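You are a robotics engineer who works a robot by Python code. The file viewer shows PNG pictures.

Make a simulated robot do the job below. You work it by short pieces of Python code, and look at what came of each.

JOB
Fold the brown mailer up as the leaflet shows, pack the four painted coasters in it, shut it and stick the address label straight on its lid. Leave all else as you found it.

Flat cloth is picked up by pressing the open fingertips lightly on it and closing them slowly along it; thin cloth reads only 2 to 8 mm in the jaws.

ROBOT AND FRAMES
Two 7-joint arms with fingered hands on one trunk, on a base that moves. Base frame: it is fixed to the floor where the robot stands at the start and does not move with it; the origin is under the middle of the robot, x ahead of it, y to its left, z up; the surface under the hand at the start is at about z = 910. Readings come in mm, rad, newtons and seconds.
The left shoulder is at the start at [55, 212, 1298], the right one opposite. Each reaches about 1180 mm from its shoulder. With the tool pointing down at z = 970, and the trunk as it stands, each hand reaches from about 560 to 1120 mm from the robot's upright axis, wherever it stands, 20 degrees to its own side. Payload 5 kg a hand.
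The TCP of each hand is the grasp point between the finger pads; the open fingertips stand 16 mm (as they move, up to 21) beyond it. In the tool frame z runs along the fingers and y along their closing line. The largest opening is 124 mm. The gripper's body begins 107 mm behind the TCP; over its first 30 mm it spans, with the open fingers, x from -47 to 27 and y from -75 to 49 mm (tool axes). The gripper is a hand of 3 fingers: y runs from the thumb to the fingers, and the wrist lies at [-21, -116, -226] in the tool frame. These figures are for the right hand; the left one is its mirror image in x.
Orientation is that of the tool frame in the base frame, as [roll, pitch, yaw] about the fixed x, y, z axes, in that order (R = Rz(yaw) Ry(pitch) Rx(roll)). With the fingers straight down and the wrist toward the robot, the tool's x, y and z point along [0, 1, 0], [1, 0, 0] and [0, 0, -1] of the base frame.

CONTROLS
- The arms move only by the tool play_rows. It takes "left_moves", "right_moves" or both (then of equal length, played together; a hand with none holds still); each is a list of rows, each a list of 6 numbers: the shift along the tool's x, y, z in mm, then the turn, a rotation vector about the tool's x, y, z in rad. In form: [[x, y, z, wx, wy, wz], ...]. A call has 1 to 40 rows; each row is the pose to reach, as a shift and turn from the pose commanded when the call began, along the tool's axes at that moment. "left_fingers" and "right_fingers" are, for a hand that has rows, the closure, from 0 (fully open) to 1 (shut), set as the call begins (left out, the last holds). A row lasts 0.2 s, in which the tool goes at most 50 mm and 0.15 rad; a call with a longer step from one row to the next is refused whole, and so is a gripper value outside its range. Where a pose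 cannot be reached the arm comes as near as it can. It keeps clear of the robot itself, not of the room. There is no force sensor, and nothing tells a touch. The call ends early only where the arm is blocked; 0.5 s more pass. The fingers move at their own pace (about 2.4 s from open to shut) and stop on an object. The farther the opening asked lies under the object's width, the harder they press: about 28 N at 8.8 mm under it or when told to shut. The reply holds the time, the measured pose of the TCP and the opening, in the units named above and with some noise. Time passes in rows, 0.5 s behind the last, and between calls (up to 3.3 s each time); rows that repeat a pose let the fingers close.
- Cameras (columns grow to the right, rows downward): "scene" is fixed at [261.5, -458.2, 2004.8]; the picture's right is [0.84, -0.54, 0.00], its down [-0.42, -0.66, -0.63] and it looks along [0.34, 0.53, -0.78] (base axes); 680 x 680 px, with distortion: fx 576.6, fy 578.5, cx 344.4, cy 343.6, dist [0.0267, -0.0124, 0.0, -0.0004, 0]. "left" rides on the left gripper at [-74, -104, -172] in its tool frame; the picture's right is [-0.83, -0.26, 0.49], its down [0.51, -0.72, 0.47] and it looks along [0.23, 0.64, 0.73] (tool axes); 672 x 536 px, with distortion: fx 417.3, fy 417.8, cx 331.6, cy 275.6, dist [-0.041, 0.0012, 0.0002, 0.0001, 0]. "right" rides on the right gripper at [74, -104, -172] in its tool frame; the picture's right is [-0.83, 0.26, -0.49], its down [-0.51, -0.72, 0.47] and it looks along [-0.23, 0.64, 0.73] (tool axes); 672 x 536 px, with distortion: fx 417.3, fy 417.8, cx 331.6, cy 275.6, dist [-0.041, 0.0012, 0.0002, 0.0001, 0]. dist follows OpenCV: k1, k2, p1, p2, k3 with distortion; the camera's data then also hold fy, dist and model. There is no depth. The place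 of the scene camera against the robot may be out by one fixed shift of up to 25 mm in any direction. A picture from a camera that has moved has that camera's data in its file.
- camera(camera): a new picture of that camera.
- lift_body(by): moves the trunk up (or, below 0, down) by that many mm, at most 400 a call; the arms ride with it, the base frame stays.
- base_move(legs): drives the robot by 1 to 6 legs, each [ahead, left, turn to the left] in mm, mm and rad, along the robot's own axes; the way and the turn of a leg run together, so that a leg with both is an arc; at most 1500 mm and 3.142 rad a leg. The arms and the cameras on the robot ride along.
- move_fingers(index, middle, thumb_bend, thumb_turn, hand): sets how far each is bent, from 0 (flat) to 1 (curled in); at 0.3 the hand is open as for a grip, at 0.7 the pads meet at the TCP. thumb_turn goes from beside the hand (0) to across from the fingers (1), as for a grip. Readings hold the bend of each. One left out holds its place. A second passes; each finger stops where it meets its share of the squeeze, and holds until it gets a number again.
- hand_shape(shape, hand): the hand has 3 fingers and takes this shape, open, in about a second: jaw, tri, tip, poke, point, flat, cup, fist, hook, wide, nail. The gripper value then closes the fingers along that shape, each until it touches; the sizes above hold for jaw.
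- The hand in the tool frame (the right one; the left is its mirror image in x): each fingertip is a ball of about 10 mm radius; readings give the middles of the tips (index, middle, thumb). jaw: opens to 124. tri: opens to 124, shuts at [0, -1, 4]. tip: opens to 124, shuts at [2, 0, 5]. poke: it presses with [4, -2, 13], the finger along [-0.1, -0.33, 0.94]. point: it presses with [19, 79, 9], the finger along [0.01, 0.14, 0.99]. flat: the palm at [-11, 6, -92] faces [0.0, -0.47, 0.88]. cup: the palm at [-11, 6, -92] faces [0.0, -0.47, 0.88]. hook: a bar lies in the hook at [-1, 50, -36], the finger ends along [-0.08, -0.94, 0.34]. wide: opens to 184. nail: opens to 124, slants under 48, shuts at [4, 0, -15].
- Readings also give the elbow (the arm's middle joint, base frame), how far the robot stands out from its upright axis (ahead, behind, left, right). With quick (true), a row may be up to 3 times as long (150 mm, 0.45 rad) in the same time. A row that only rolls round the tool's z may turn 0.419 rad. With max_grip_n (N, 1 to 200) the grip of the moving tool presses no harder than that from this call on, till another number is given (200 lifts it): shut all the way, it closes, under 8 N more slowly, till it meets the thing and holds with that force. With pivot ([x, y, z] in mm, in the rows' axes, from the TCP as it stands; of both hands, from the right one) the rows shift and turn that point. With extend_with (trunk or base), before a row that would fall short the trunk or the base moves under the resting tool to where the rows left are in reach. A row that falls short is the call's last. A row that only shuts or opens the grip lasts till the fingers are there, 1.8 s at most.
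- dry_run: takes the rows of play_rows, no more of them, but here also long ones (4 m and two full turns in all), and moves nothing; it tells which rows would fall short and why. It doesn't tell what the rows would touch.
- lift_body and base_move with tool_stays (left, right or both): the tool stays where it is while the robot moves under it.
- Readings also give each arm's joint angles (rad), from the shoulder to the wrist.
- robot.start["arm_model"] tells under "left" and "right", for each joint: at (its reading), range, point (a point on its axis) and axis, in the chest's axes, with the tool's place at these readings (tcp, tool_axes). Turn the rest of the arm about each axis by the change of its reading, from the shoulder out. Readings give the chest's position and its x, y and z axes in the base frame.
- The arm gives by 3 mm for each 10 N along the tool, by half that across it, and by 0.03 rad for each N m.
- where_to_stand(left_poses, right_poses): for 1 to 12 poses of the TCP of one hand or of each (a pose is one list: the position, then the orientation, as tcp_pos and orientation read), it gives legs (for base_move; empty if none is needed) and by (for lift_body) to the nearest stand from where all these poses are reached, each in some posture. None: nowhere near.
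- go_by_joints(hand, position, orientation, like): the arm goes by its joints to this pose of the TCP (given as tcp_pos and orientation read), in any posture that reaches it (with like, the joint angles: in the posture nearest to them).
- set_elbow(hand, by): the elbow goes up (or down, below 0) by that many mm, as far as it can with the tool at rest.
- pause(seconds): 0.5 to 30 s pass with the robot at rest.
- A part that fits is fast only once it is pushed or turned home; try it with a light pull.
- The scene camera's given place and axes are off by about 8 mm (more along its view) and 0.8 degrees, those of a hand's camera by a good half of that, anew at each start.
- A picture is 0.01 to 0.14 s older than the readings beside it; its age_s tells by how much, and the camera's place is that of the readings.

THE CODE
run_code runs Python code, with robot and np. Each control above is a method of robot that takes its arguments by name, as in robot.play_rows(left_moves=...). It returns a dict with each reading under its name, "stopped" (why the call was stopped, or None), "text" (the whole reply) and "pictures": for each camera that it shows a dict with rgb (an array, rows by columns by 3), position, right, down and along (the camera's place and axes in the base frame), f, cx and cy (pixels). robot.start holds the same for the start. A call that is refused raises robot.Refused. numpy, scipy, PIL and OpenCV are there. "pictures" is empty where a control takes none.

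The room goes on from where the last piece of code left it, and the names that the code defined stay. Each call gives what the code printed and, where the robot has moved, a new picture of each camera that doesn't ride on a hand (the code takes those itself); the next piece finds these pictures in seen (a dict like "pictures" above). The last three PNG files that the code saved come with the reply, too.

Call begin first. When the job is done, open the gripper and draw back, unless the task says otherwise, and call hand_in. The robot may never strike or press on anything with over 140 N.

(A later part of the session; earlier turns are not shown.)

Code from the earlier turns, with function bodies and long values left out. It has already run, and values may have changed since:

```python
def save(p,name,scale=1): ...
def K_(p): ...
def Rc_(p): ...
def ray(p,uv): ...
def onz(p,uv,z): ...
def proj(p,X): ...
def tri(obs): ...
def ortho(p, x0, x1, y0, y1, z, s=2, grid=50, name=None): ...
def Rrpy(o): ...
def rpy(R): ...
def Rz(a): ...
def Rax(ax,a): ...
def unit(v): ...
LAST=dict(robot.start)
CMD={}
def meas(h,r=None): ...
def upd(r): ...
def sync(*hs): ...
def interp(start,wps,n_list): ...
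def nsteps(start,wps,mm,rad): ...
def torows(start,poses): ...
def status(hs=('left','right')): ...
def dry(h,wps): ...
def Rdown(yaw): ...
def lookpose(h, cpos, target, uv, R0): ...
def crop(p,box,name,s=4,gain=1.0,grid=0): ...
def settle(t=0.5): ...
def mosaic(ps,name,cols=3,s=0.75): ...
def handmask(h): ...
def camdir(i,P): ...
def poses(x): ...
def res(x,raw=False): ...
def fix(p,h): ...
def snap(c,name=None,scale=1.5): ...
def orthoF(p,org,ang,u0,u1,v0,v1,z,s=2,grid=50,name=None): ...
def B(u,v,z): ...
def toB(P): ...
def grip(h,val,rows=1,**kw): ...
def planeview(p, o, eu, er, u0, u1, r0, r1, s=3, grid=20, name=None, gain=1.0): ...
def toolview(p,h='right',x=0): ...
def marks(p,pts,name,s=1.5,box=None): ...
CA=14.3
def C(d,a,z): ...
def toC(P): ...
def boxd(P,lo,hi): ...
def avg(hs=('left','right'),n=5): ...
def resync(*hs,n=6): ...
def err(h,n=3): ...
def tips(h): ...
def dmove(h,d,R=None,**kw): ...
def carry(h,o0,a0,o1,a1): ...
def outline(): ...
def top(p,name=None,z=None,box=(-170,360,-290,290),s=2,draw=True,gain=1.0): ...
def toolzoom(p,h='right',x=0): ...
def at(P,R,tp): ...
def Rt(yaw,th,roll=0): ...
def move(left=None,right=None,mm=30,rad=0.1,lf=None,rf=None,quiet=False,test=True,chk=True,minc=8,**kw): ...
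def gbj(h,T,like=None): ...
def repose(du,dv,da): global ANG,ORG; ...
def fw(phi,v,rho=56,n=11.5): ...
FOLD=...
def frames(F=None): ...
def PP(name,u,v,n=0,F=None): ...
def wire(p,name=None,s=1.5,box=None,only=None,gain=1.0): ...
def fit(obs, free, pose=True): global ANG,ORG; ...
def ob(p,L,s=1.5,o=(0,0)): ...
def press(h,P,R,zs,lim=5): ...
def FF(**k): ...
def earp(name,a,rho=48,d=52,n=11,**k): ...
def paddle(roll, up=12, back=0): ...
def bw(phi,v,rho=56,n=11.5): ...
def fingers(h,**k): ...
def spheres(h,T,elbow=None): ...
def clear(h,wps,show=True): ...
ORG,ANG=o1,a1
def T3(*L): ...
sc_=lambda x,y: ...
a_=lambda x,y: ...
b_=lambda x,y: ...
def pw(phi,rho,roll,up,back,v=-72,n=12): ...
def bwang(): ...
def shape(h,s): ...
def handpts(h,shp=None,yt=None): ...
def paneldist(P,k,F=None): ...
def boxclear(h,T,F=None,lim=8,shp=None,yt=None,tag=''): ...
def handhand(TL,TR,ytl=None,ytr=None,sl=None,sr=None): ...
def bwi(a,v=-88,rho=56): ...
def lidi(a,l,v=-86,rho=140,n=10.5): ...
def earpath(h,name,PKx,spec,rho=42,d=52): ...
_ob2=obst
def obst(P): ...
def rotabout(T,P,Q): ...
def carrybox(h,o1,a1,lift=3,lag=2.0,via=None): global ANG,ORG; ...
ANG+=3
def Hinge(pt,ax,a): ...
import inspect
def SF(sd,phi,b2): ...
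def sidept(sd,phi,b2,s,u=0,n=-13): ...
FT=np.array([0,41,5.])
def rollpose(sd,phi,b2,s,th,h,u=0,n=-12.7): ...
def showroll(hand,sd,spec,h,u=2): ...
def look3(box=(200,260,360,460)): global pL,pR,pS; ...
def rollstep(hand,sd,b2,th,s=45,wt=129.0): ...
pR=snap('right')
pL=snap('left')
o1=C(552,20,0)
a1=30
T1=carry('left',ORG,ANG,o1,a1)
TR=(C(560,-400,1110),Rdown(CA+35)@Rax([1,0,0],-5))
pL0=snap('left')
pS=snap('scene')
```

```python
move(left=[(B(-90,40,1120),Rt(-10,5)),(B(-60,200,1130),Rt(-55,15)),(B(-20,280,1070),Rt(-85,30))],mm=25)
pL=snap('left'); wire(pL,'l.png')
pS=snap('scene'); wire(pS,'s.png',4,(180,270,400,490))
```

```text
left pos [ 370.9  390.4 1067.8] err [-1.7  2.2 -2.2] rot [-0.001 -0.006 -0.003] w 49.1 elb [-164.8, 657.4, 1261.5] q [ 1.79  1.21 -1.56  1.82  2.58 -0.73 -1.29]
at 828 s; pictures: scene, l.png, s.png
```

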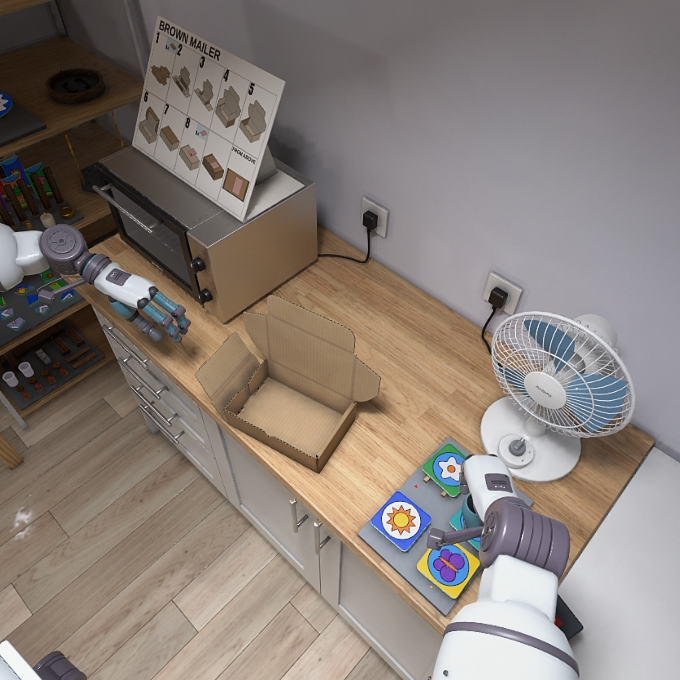

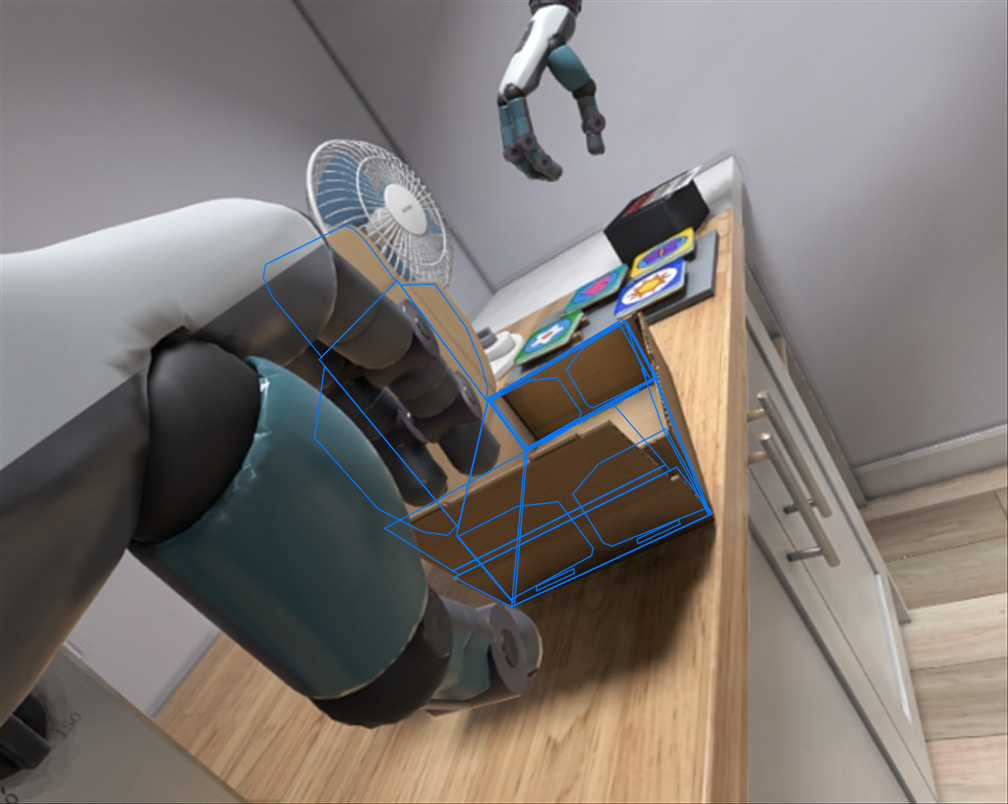

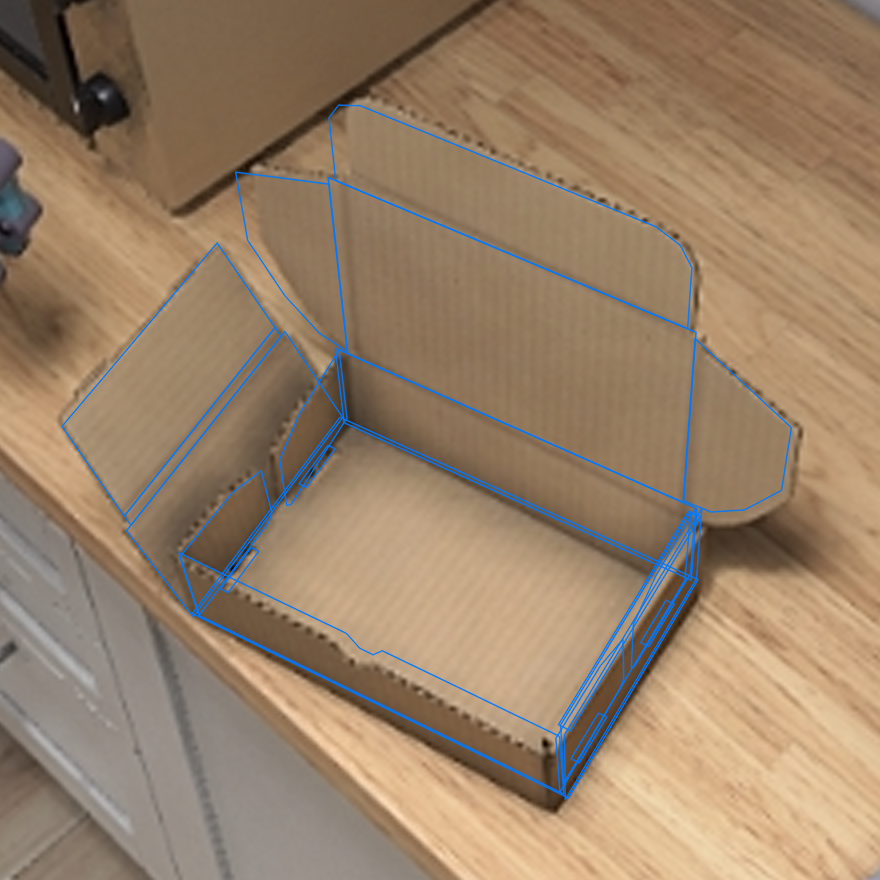

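```python
O=ob(pS,[((60,421),'inL',-69,256),((220,245),'inL',69,256),((185,556),'front',-140,112),((545,752),'front',-140,-112),((252,167),'dustL',258,163),((803,430),'dustR',258,-163),((345,350),'back',140,112),((700,340),'lid',280,-104),((345,178),'lid',280,104)],4,(180,270))
O+=ob(pL,[((612,420),'inL',-69,256),((677,475),'sideL',-75,184),((713,517),'sideL',-75,115.5),((640,316),'front',-140,-112)])
O+=ob(pL0,[((85,703),'inL',-69,256),((810,450),'front',-140,-112),((630,208),'lid',143,-104),((672,292),'base',74,-106)])
fit(O,['sideL','inL','front','back','lid','dustL','dustR'])
wire(pS,'s.png',4,(180,270,400,490)); wire(pL,'l.png')
spec=[(60,0,33,62),(70,10,37,60),(80,16,39,56),(90,24,40,52),(90,45,42,44),(90,65,44,35),(90,85,45,26),(90,100,45,20),(90,112,45,15)]
WL=showroll('left','L',spec,35)
clear('left',WL); dry('left',WL)
```

```text
ORG [527.18  152.987   0.   ] C [548.634  18.034   0.   ] ANG 27.44 {'sideL': np.float64(58.9), 'inL': np.float64(0.9), 'front': np.float64(85.8), 'back': np.float64(83.6), 'lid': np.float64(4.9), 'dustL': np.float64(3.5), 'dustR': np.float64(4.7)} res [-1.  -0.9  0.  -1.3 -2.5 -1.1 -0.1 -0.2 -0.2 -0.2 -0.2 -0.2  1.1 -1.4  0.7  0.9  0.1 -0.4 -2.3 -0.4 -1.8  0.9 -1.7 -0.7 -3.5  0.1  0.6  1.9  3.9 -1.3 -2.3
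  2.9  0.5  5.1]
(60, 0, 'f', [-1.0, 180.0, 1000.0], 't', [-1.0, 214.0, 939.0], (553, 'dipI', 'dipI')) [('inL', 'dipM', -9), ('inL', 'dipI', -9)]
(70, 10, 'f', [-2.0, 158.0, 1017.0], 't', [-2.0, 195.0, 957.0], (528, 'dipI', 'dipI')) [('inL', 'dipM', -2), ('inL', 'dipI', -2)]
(80, 16, 'f', [-2.0, 135.0, 1026.0], 't', [-1.0, 175.0, 969.0], (502, 'dipI', 'dipI')) [('inL', 'tipM', 0), ('inL', 'tipI', 0)]
(90, 24, 'f', [-2.0, 108.0, 1028.0], 't', [-2.0, 152.0, 974.0], (474, 'dipI', 'dipI')) [('inL', 'tipI', 0), ('inL', 'tipM', 0)]
(90, 45, 'f', [-2.0, 91.0, 1024.0], 't', [-1.0, 143.0, 977.0], (454, 'dipI', 'dipI')) [('inL', 'tipM', 0), ('inL', 'tipI', 0)]
(90, 65, 'f', [-2.0, 77.0, 1015.0], 't', [-2.0, 135.0, 976.0], (438, 'dipI', 'dipI')) [('inL', 'tipM', 0), ('inL', 'tipI', 0)]
(90, 85, 'f', [-1.0, 67.0, 1001.0], 't', [-1.0, 131.0, 971.0], (426, 'pipI', 'dipI')) [('inL', 'tipM', 0), ('inL', 'tipI', 0)]
(90, 100, 'f', [-2.0, 64.0, 988.0], 't', [-1.0, 130.0, 965.0], (420, 'pipI', 'dipI')) [('inL', 'tipM', 0), ('inL', 'tipI', 0)]
(90, 112, 'f', [-2.0, 64.0, 978.0], 't', [-1.0, 132.0, 961.0], (417, 'pipI', 'dipI')) [('inL', 'tipM', 0), ('inL', 'tipI', 0)]
clear left {'oven': (26, 0), 'leaf': (147, 0), 'fan': (419, 5), 'counter': (-5, 0), 'mat': (344, 5), 'wall': (466, 0), 'disp': (557, 13), 'other': 444} (444, 5, 13)
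10 every row is in reach
left fingertips at the last pose, as now bent (base frame): [[486.0, 206.0, 976.0], [507.0, 217.0, 976.0], [464.0, 271.0, 960.0]]
at 828 s; pictures: scene, s.png, l.png
```

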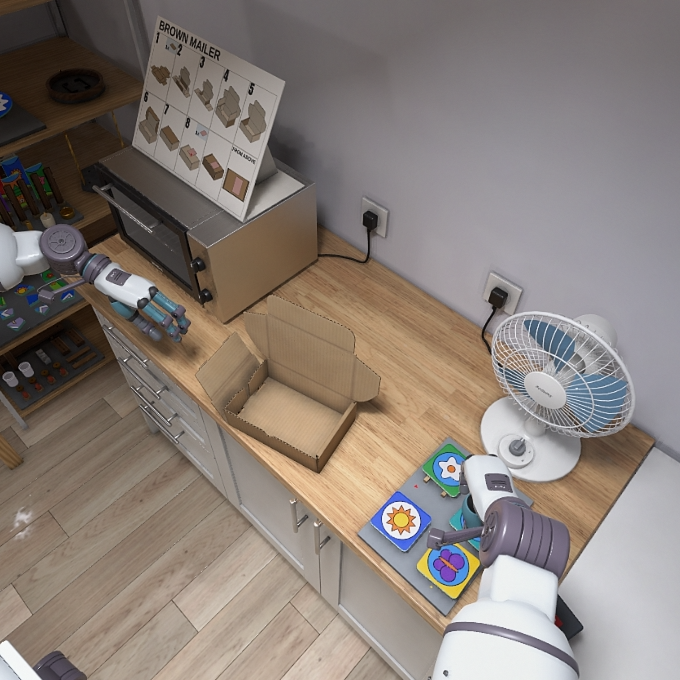

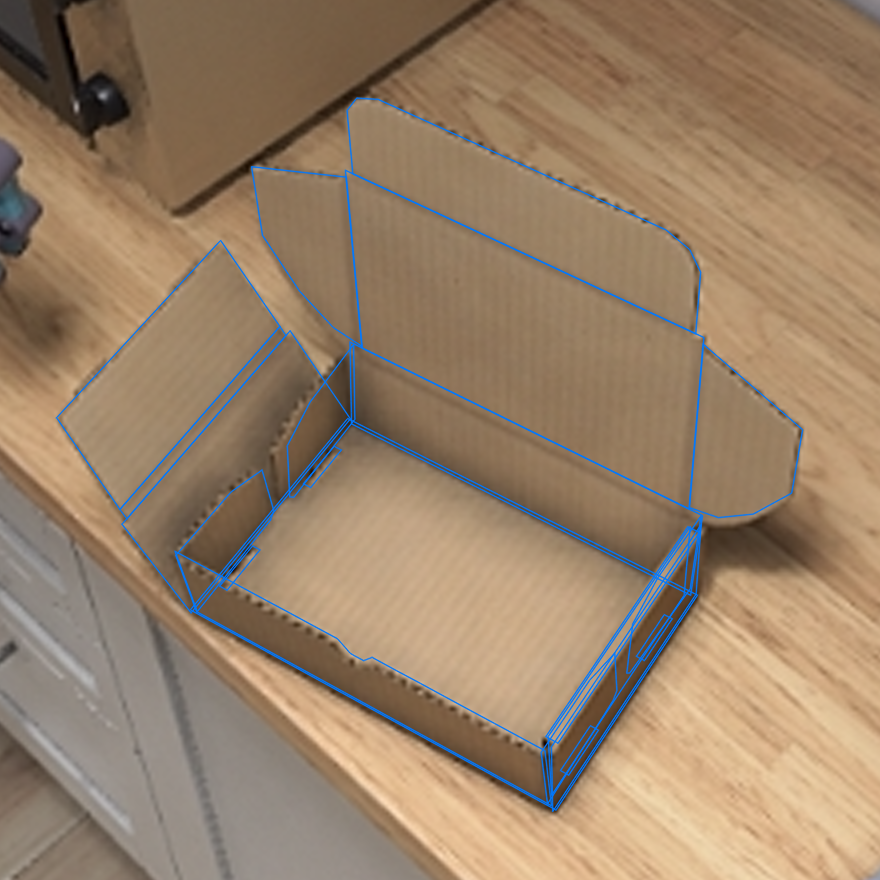

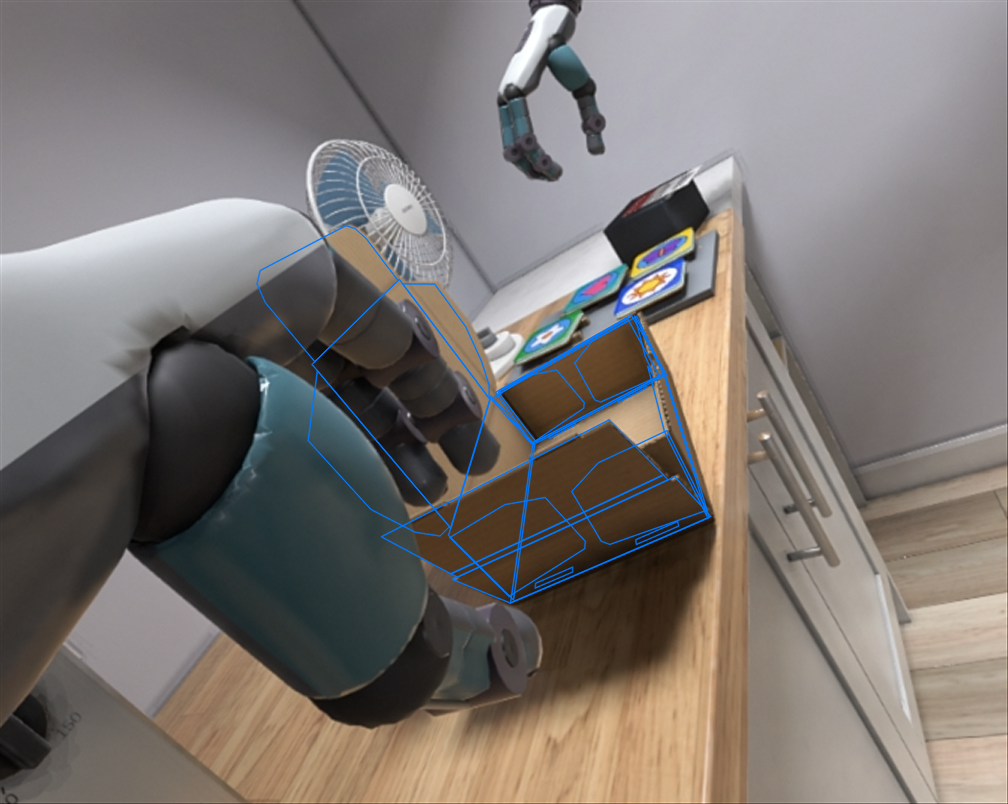

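```python
FOLD.update(back=87.5,lid=0.5,dustL=2)
def rollpose(sd,phi,b2,s,th,h,u=0,n=-12.7,dy=0):
    hd=1 if sd=='R' else -1
    return at(sidept(sd,phi,b2,s,u,n),Rt((90-dy)*hd,th),[-3.5*hd,h,4.5])
spec=[(60,0,38,54,12),(70,10,39,53,12),(80,16,40,51,10),(90,24,41,48,8),(90,45,42,42,4),(90,65,44,35,0),(90,85,45,26,0),(90,100,45,20,0),(90,112,45,15,0)]
WL=[rollpose('L',phi,b,s,th,35,u=2,dy=dy) for phi,b,s,th,dy in spec]
T0=(WL[0][0]+Rz(ANG)@[-8,45,0],WL[0][1])
for T in [T0]+WL:
    P,rs=spheres('left',T); print(toC(P[0]).round(), {k:round(float((d-rs)[:13].min())) for k,d in obst(P).items() if k in('oven','counter')})
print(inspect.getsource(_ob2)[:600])
grip('right',0.5)
WH=[(C(500,-250,1120),Rdown(CA+25)),(B(-70,-50,1100),Rt(0,0)),(B(-15,-35,1040),Rt(0,0)),(B(-9,-35,950),Rt(0,0)),(B(-4,-35,934),Rt(0,0))]
for T in WH: boxclear('right',T,tag=handhand(CMD['left'],T))
clear('right',WH); dry('right',WH)
```

```text
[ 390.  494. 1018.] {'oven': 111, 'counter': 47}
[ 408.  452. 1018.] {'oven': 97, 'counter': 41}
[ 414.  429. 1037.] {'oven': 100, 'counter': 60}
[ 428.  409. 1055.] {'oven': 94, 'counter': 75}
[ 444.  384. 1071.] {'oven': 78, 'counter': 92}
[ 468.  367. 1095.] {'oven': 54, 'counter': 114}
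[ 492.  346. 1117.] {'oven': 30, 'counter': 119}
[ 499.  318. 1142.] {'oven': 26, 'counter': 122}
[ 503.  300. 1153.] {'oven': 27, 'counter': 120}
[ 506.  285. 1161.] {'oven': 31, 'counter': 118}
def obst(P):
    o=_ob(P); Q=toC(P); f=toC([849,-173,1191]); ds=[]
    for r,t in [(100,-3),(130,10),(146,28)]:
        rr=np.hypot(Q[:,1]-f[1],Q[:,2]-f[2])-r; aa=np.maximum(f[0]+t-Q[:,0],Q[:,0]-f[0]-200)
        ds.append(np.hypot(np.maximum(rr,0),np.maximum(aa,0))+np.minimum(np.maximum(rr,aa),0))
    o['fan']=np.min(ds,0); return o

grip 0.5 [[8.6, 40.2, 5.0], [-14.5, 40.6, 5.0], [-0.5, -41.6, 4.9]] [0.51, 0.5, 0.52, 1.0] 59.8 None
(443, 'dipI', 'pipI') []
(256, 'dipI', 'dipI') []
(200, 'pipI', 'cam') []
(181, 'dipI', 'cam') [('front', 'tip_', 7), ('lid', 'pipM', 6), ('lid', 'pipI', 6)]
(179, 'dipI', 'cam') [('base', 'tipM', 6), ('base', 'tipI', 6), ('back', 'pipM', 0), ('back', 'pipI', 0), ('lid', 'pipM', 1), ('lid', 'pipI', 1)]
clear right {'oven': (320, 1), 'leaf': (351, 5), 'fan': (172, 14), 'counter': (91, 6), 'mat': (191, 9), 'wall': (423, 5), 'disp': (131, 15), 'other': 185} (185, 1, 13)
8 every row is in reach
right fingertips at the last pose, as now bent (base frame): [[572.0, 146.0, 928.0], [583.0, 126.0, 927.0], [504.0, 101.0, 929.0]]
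at 829 s; pictures: scene
```

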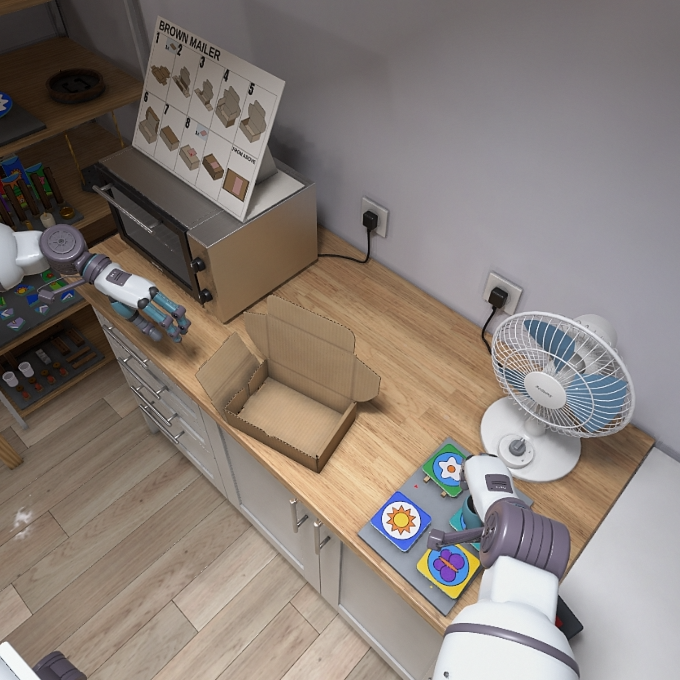

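```python
move(left=[(T0[0]+[0,0,45],Rt(-78,45)),T0],mm=15)
move(right=WH[:3],mm=25); move(right=WH[3:],mm=10)
press('right',B(-4,-35,0),Rt(0,0),[928,924,921],lim=8)
Pf=CMD['right'][0]+CMD['right'][1]@FT
move(right=[at(Pf,Rt(0,-3),FT)],mm=3,rad=0.03,chk=False)
look3((180,270,400,490))
```

```text
left pos [396.8 369.4 977.6] err [-2.3  1.2 -1. ] rot [ 0.005 -0.008 -0.003] w 49.1 elb [-181.4, 608.8, 1078.0] q [ 0.97  1.03 -0.83  1.69  2.82 -0.75 -1.76]
 right pos [ 530.8  113.1 1038.7] err [ 0.8 -1.9 -1.3] rot [-0.003  0.005  0.   ] w 60.0 elb [386.6, -393.4, 1328.9] q [ 2.08  0.79 -1.79  1.98  0.99 -1.14  1.23]
 right pos [540.6 120.1 931.3] err [ 0.8  0.  -2.7] rot [-0.004  0.006  0.   ] w 60.0 elb [393.9, -373.8, 1281.5] q [ 1.94  0.75 -1.85  1.91  0.83 -1.04  1.3 ]
928 [0.3 0.9 1.2] [ 0.005 -0.005  0.002] [[7.6, 39.2, 5.3], [-15.4, 41.0, 5.0], [1.1, -42.0, 3.0]]
924 [0.2 1.2 4.8] [0.002 0.    0.005] [[8.0, 40.9, 5.1], [-15.9, 41.1, 4.7], [-1.0, -43.3, 3.0]]
921 [0.2 1.  8. ] [ 0.008 -0.001  0.005] [[8.5, 40.5, 5.7], [-14.9, 40.9, 5.2], [-0.4, -41.9, 3.4]]
 right pos [542.1 121.2 930.7] err [2.1 1.  7.6] rot [ 0.017 -0.021 -0.001] w 59.4 elb [395.0, -372.7, 1282.2] q [ 1.95  0.74 -1.86  1.89  0.86 -1.03  1.29]
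at 844 s; pictures: scene, l.png, r.png, s.png
```

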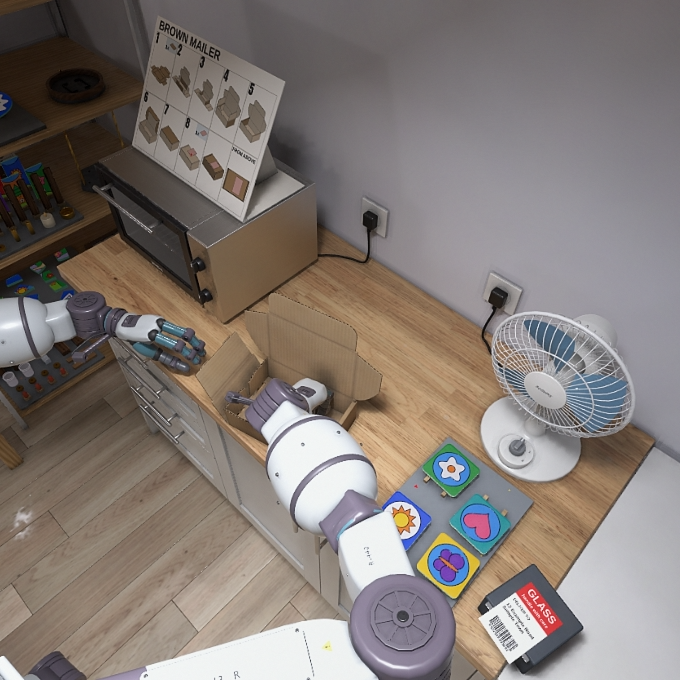

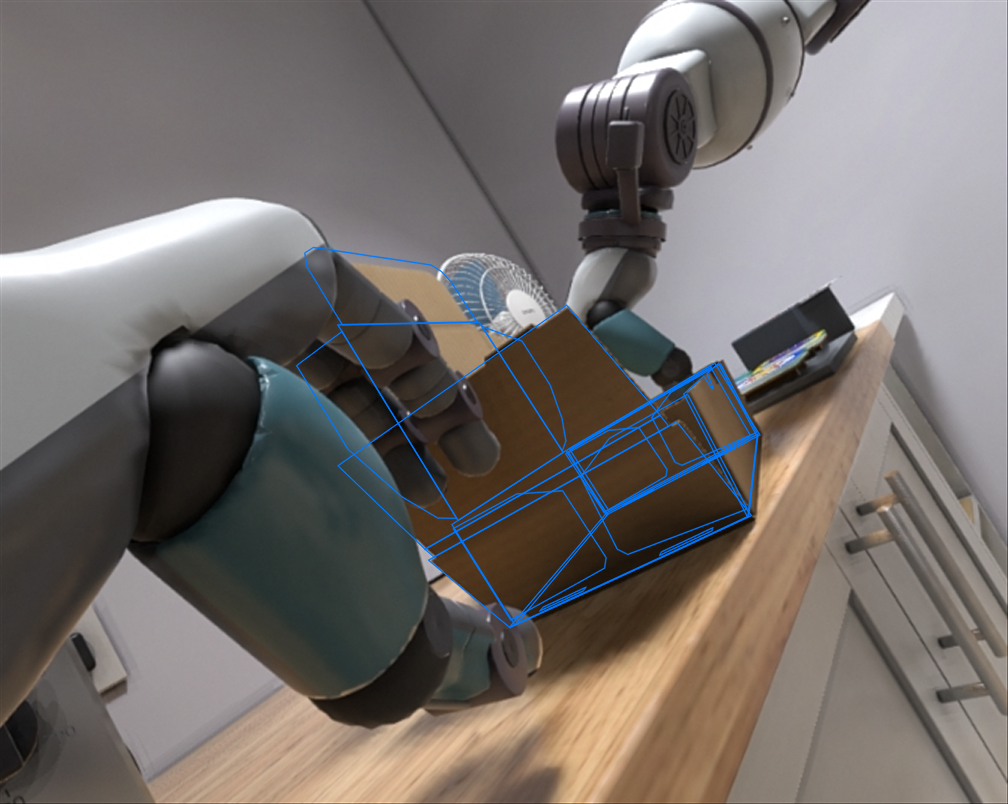

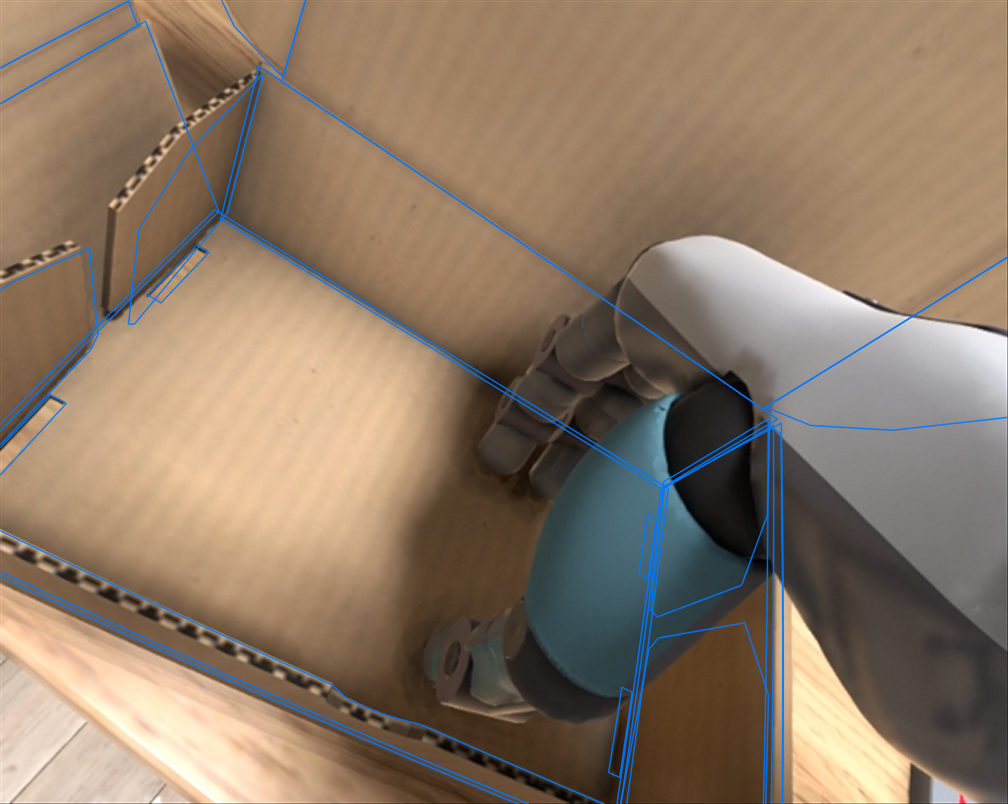

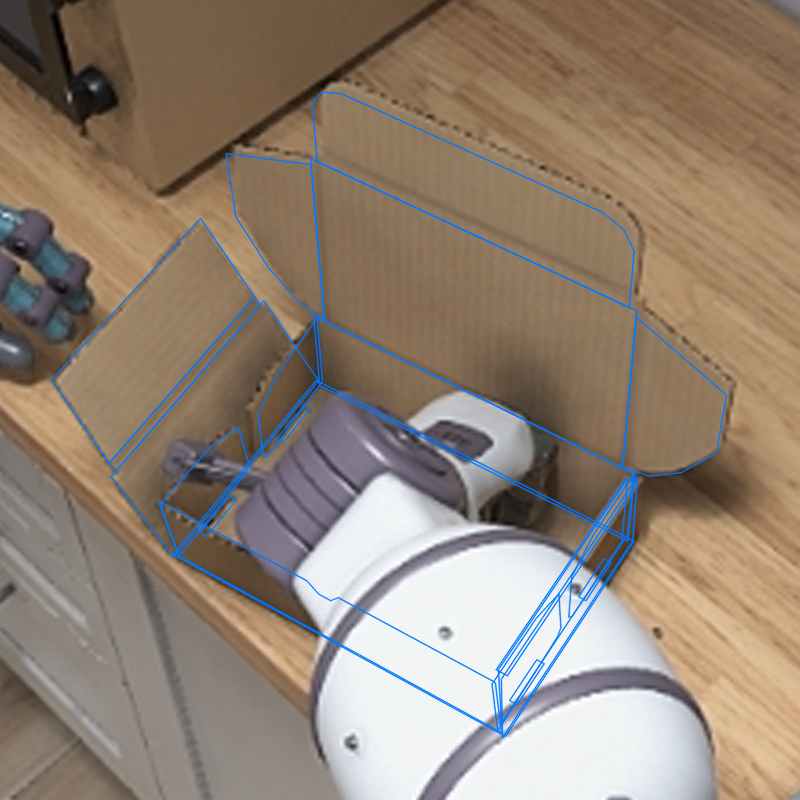

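```python
print([ (j['range']) for j in robot.start['arm_model']['left']['joints']] if 'joints' in robot.start['arm_model']['left'] else str(robot.start['arm_model']['left'])[:900])
Tsafe=(C(330,300,1100),Rt(-78,45))
clear('left',[(T0[0]+[0,0,60],T0[1]),Tsafe])
move(left=[(T0[0]+[0,0,60],T0[1]),Tsafe],mm=25)
print(LAST['left_joint angles'], LAST['right_joint angles'])
```

```text
{'at': [1.47952, 0.57945, -0.82135, 1.74481, 0.72292, -1.6455, 0.77597], 'range': [[-1.15192, 2.96706], [-0.40143, 2.56563], [-2.56563, 2.56563], [0.03491, 2.51327], [-2.86234, 2.86234], [-2.00713, 2.00713], [-3.00197, 3.00197]], 'point': [[20.0, 127.9, 0.0], [20.0, 211.7, 0.0], [139.6, 290.3, -10.9], [435.2, 451.7, -13.4], [511.3, 368.6, 79.1], [604.5, 159.0, 272.9], [651.3, 159.0, 244.0]], 'axis': [[0.0, -1.0, 0.0], [0.0911, 0.0, 0.9958], [-0.8333, -0.5476, 0.0762], [0.3048, -0.57, -0.763], [-0.3101, 0.6981, -0.6454], [-0.3672, -0.7141, -0.596], [-0.8513, -0.0001, 0.5247]], 'slides': [False, False, False, False, False, False, False], 'tcp': [794.4, 137.6, 105.0], 'tool_axes': [[-0.0004, 1.0, -0.0004], [0.9314, 0.0006, 0.3641], [0.3641, -0.0002, -0.9314]]}
clear left {'oven': (111, 4), 'leaf': (235, 5), 'fan': (563, 14), 'counter': (75, 0), 'mat': (550, 5), 'wall': (526, 14), 'disp': (712, 13), 'other': 168} (168, 13, 1)
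 left pos [ 241.6  375.  1096.9] err [-4.1  2.8 -3.1] rot [-0.001 -0.005 -0.001] w 49.1 elb [-335.2, 609.7, 1123.4] q [ 0.33  1.21  0.01  2.11  2.46 -0.77 -1.23]
[0.33, 1.213, 0.009, 2.112, 2.461, -0.771, -1.227] [1.951, 0.742, -1.855, 1.888, 0.864, -1.033, 1.278]
at 848 s; pictures: scene
```

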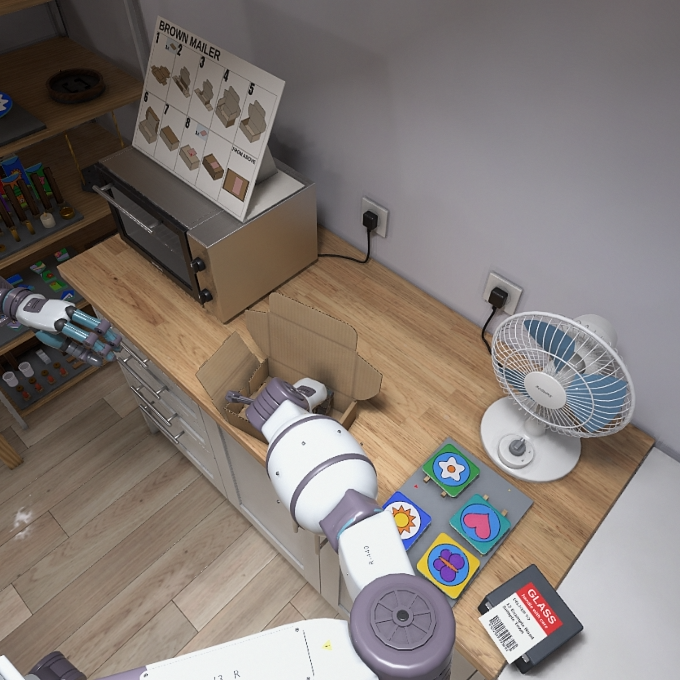

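```python
gbj('left',Tsafe,like=[1.3,1.3,-1.2,2.1,-0.3,0.5,1.3])
status()
move(left=[(T0[0]+[0,0,60],T0[1]),T0],mm=20)
status(['right'])
```

```text
None
left pos [ 245.6  372.3 1100.5] err [-0.1  0.1  0.5] rot [ 0.002 -0.002 -0.   ] w 49.1 elb [-321.8, 645.3, 1267.8] q [ 1.19  1.52 -1.05  2.11 -0.13  0.62  1.44]
left pos [ 245.6  372.3 1100.5] err [-0.1  0.1  0.5] rot [ 0.002 -0.002 -0.   ] w 49.1 elb [-321.8, 645.3, 1267.8] q [ 1.19  1.52 -1.05  2.11 -0.13  0.62  1.44]
right pos [541.  122.4 929.8] err [1.  2.2 6.7] rot [ 0.018 -0.022  0.001] w 61.9 elb [396.5, -368.8, 1280.7] q [ 1.95  0.74 -1.86  1.89  0.86 -1.03  1.28]
 left pos [399.  366.5 977.2] err [-0.1 -1.7 -1.4] rot [-0.002 -0.002 -0.004] w 49.1 elb [-169.9, 628.8, 1118.2] q [ 1.14  1.08 -1.08  1.68 -0.11  0.72  1.23]
right pos [540.7 122.5 929.8] err [0.7 2.3 6.7] rot [ 0.016 -0.018  0.004] w 61.9 elb [396.5, -368.8, 1280.7] q [ 1.95  0.74 -1.86  1.89  0.86 -1.03  1.28]
at 855 s; pictures: scene
```

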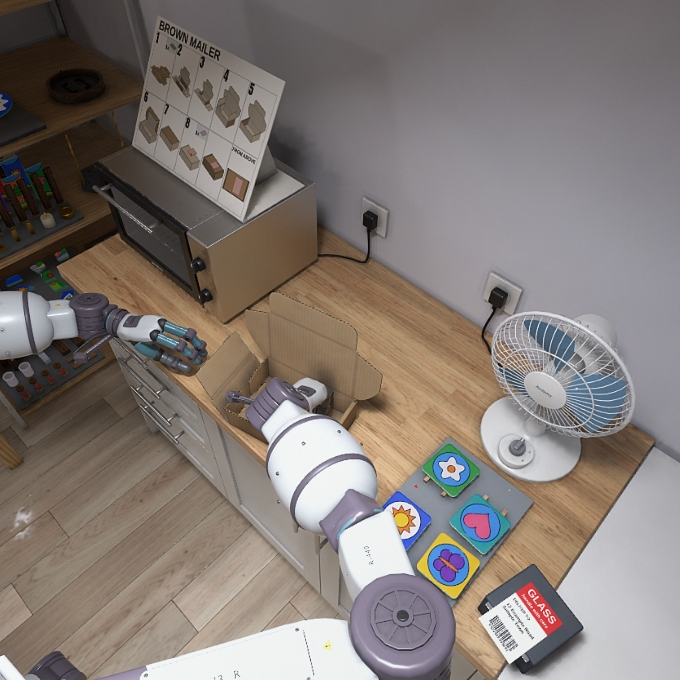

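```python
FOLD.update(back=86,earBL=88)
spec=[(60,0,38,54,12),(70,10,39,53,12),(80,16,40,51,10),(90,24,41,48,8),(90,45,42,42,6),(90,65,44,35,4),(90,85,45,26,3),(90,100,45,20,2),(90,112,45,15,1)]
WL=[rollpose('L',phi,b,s,th,35,u=2,dy=dy) for phi,b,s,th,dy in spec]
move(left=WL[:3],mm=4)
FOLD.update(SF('L',80,16))
look3((180,270,400,490)); print(LAST['left_fingertips'])
```

```text
left pos [ 447.   293.  1002.4] err [-1.6  1.4 -0.3] rot [ 0.003 -0.004  0.006] w 50.0 elb [-109.5, 619.8, 1126.2] q [ 1.32  0.99 -1.22  1.72 -0.22  0.57  1.37]
[[-9.7, 33.9, 5.9], [14.4, 33.7, 5.1], [1.7, -36.4, 3.3]]
at 861 s; pictures: scene, l.png, r.png, s.png
```

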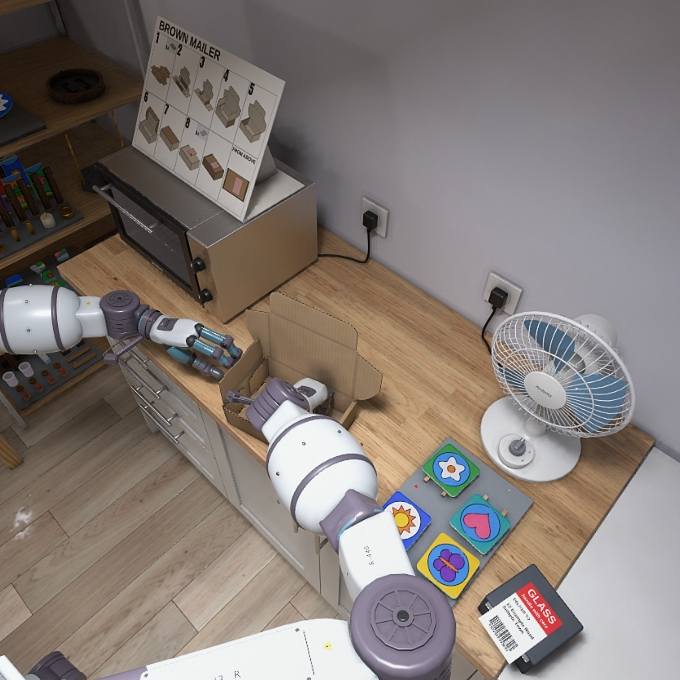

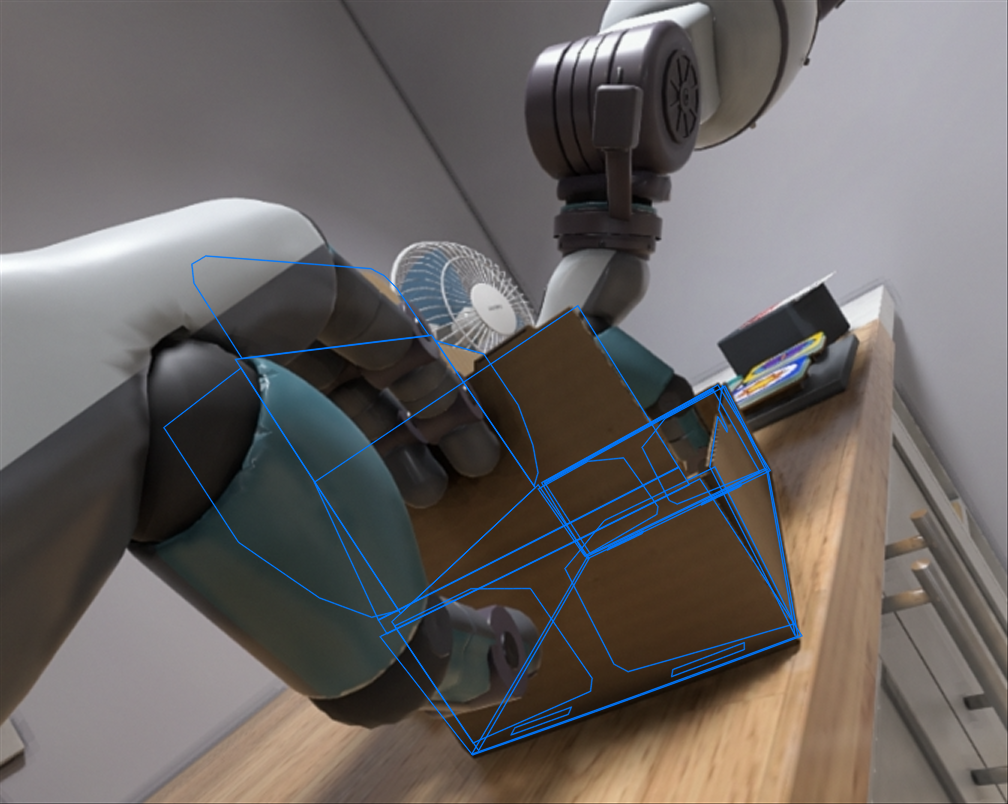

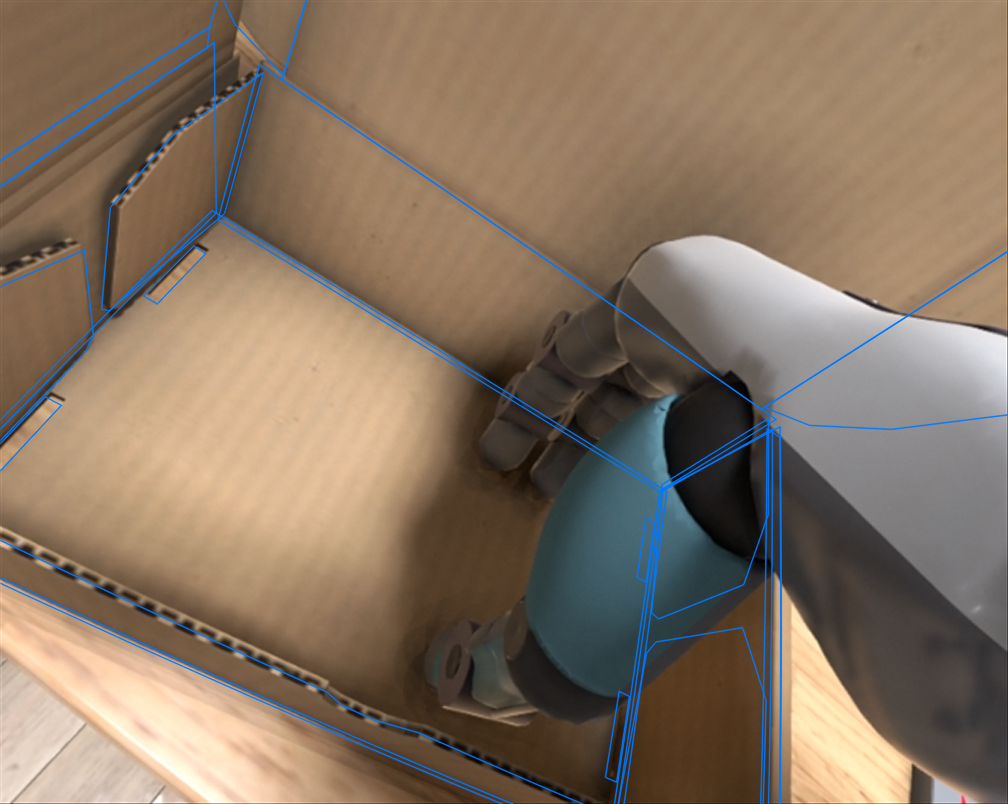

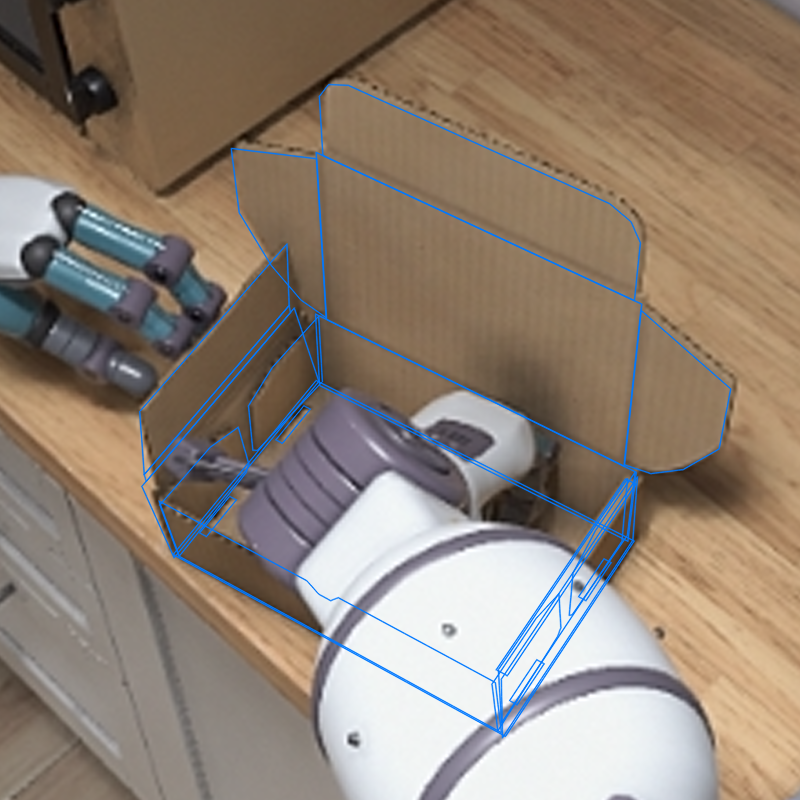

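```python
move(left=WL[3:6],mm=4)
FOLD.update(SF('L',90,65)); wire(snap('right'),'r0.png')
move(left=WL[6:],mm=3)
FOLD.update(SF('L',90,112))
pR=snap('right'); wire(pR,'r.png'); pL=snap('left'); wire(pL,'l.png'); print(LAST['left_fingertips'])
```

```text
left pos [472.4 248.2 998.6] err [-1.9  1.4  0.1] rot [-0.001 -0.005  0.   ] w 51.1 elb [-23.5, 615.7, 1201.8] q [ 1.68  0.89 -1.56  1.69 -0.5   0.55  1.73]
 left pos [479.5 241.  974.1] err [-0.4  1.5  1.1] rot [-0.    -0.007  0.002] w 50.9 elb [41.5, 590.8, 1297.7] q [ 2.    0.76 -1.91  1.66 -0.76  0.57  2.08]
[[-8.9, 33.9, 5.4], [15.0, 35.1, 4.0], [1.7, -36.4, 3.3]]
at 867 s; pictures: scene, r0.png, r.png, l.png
```

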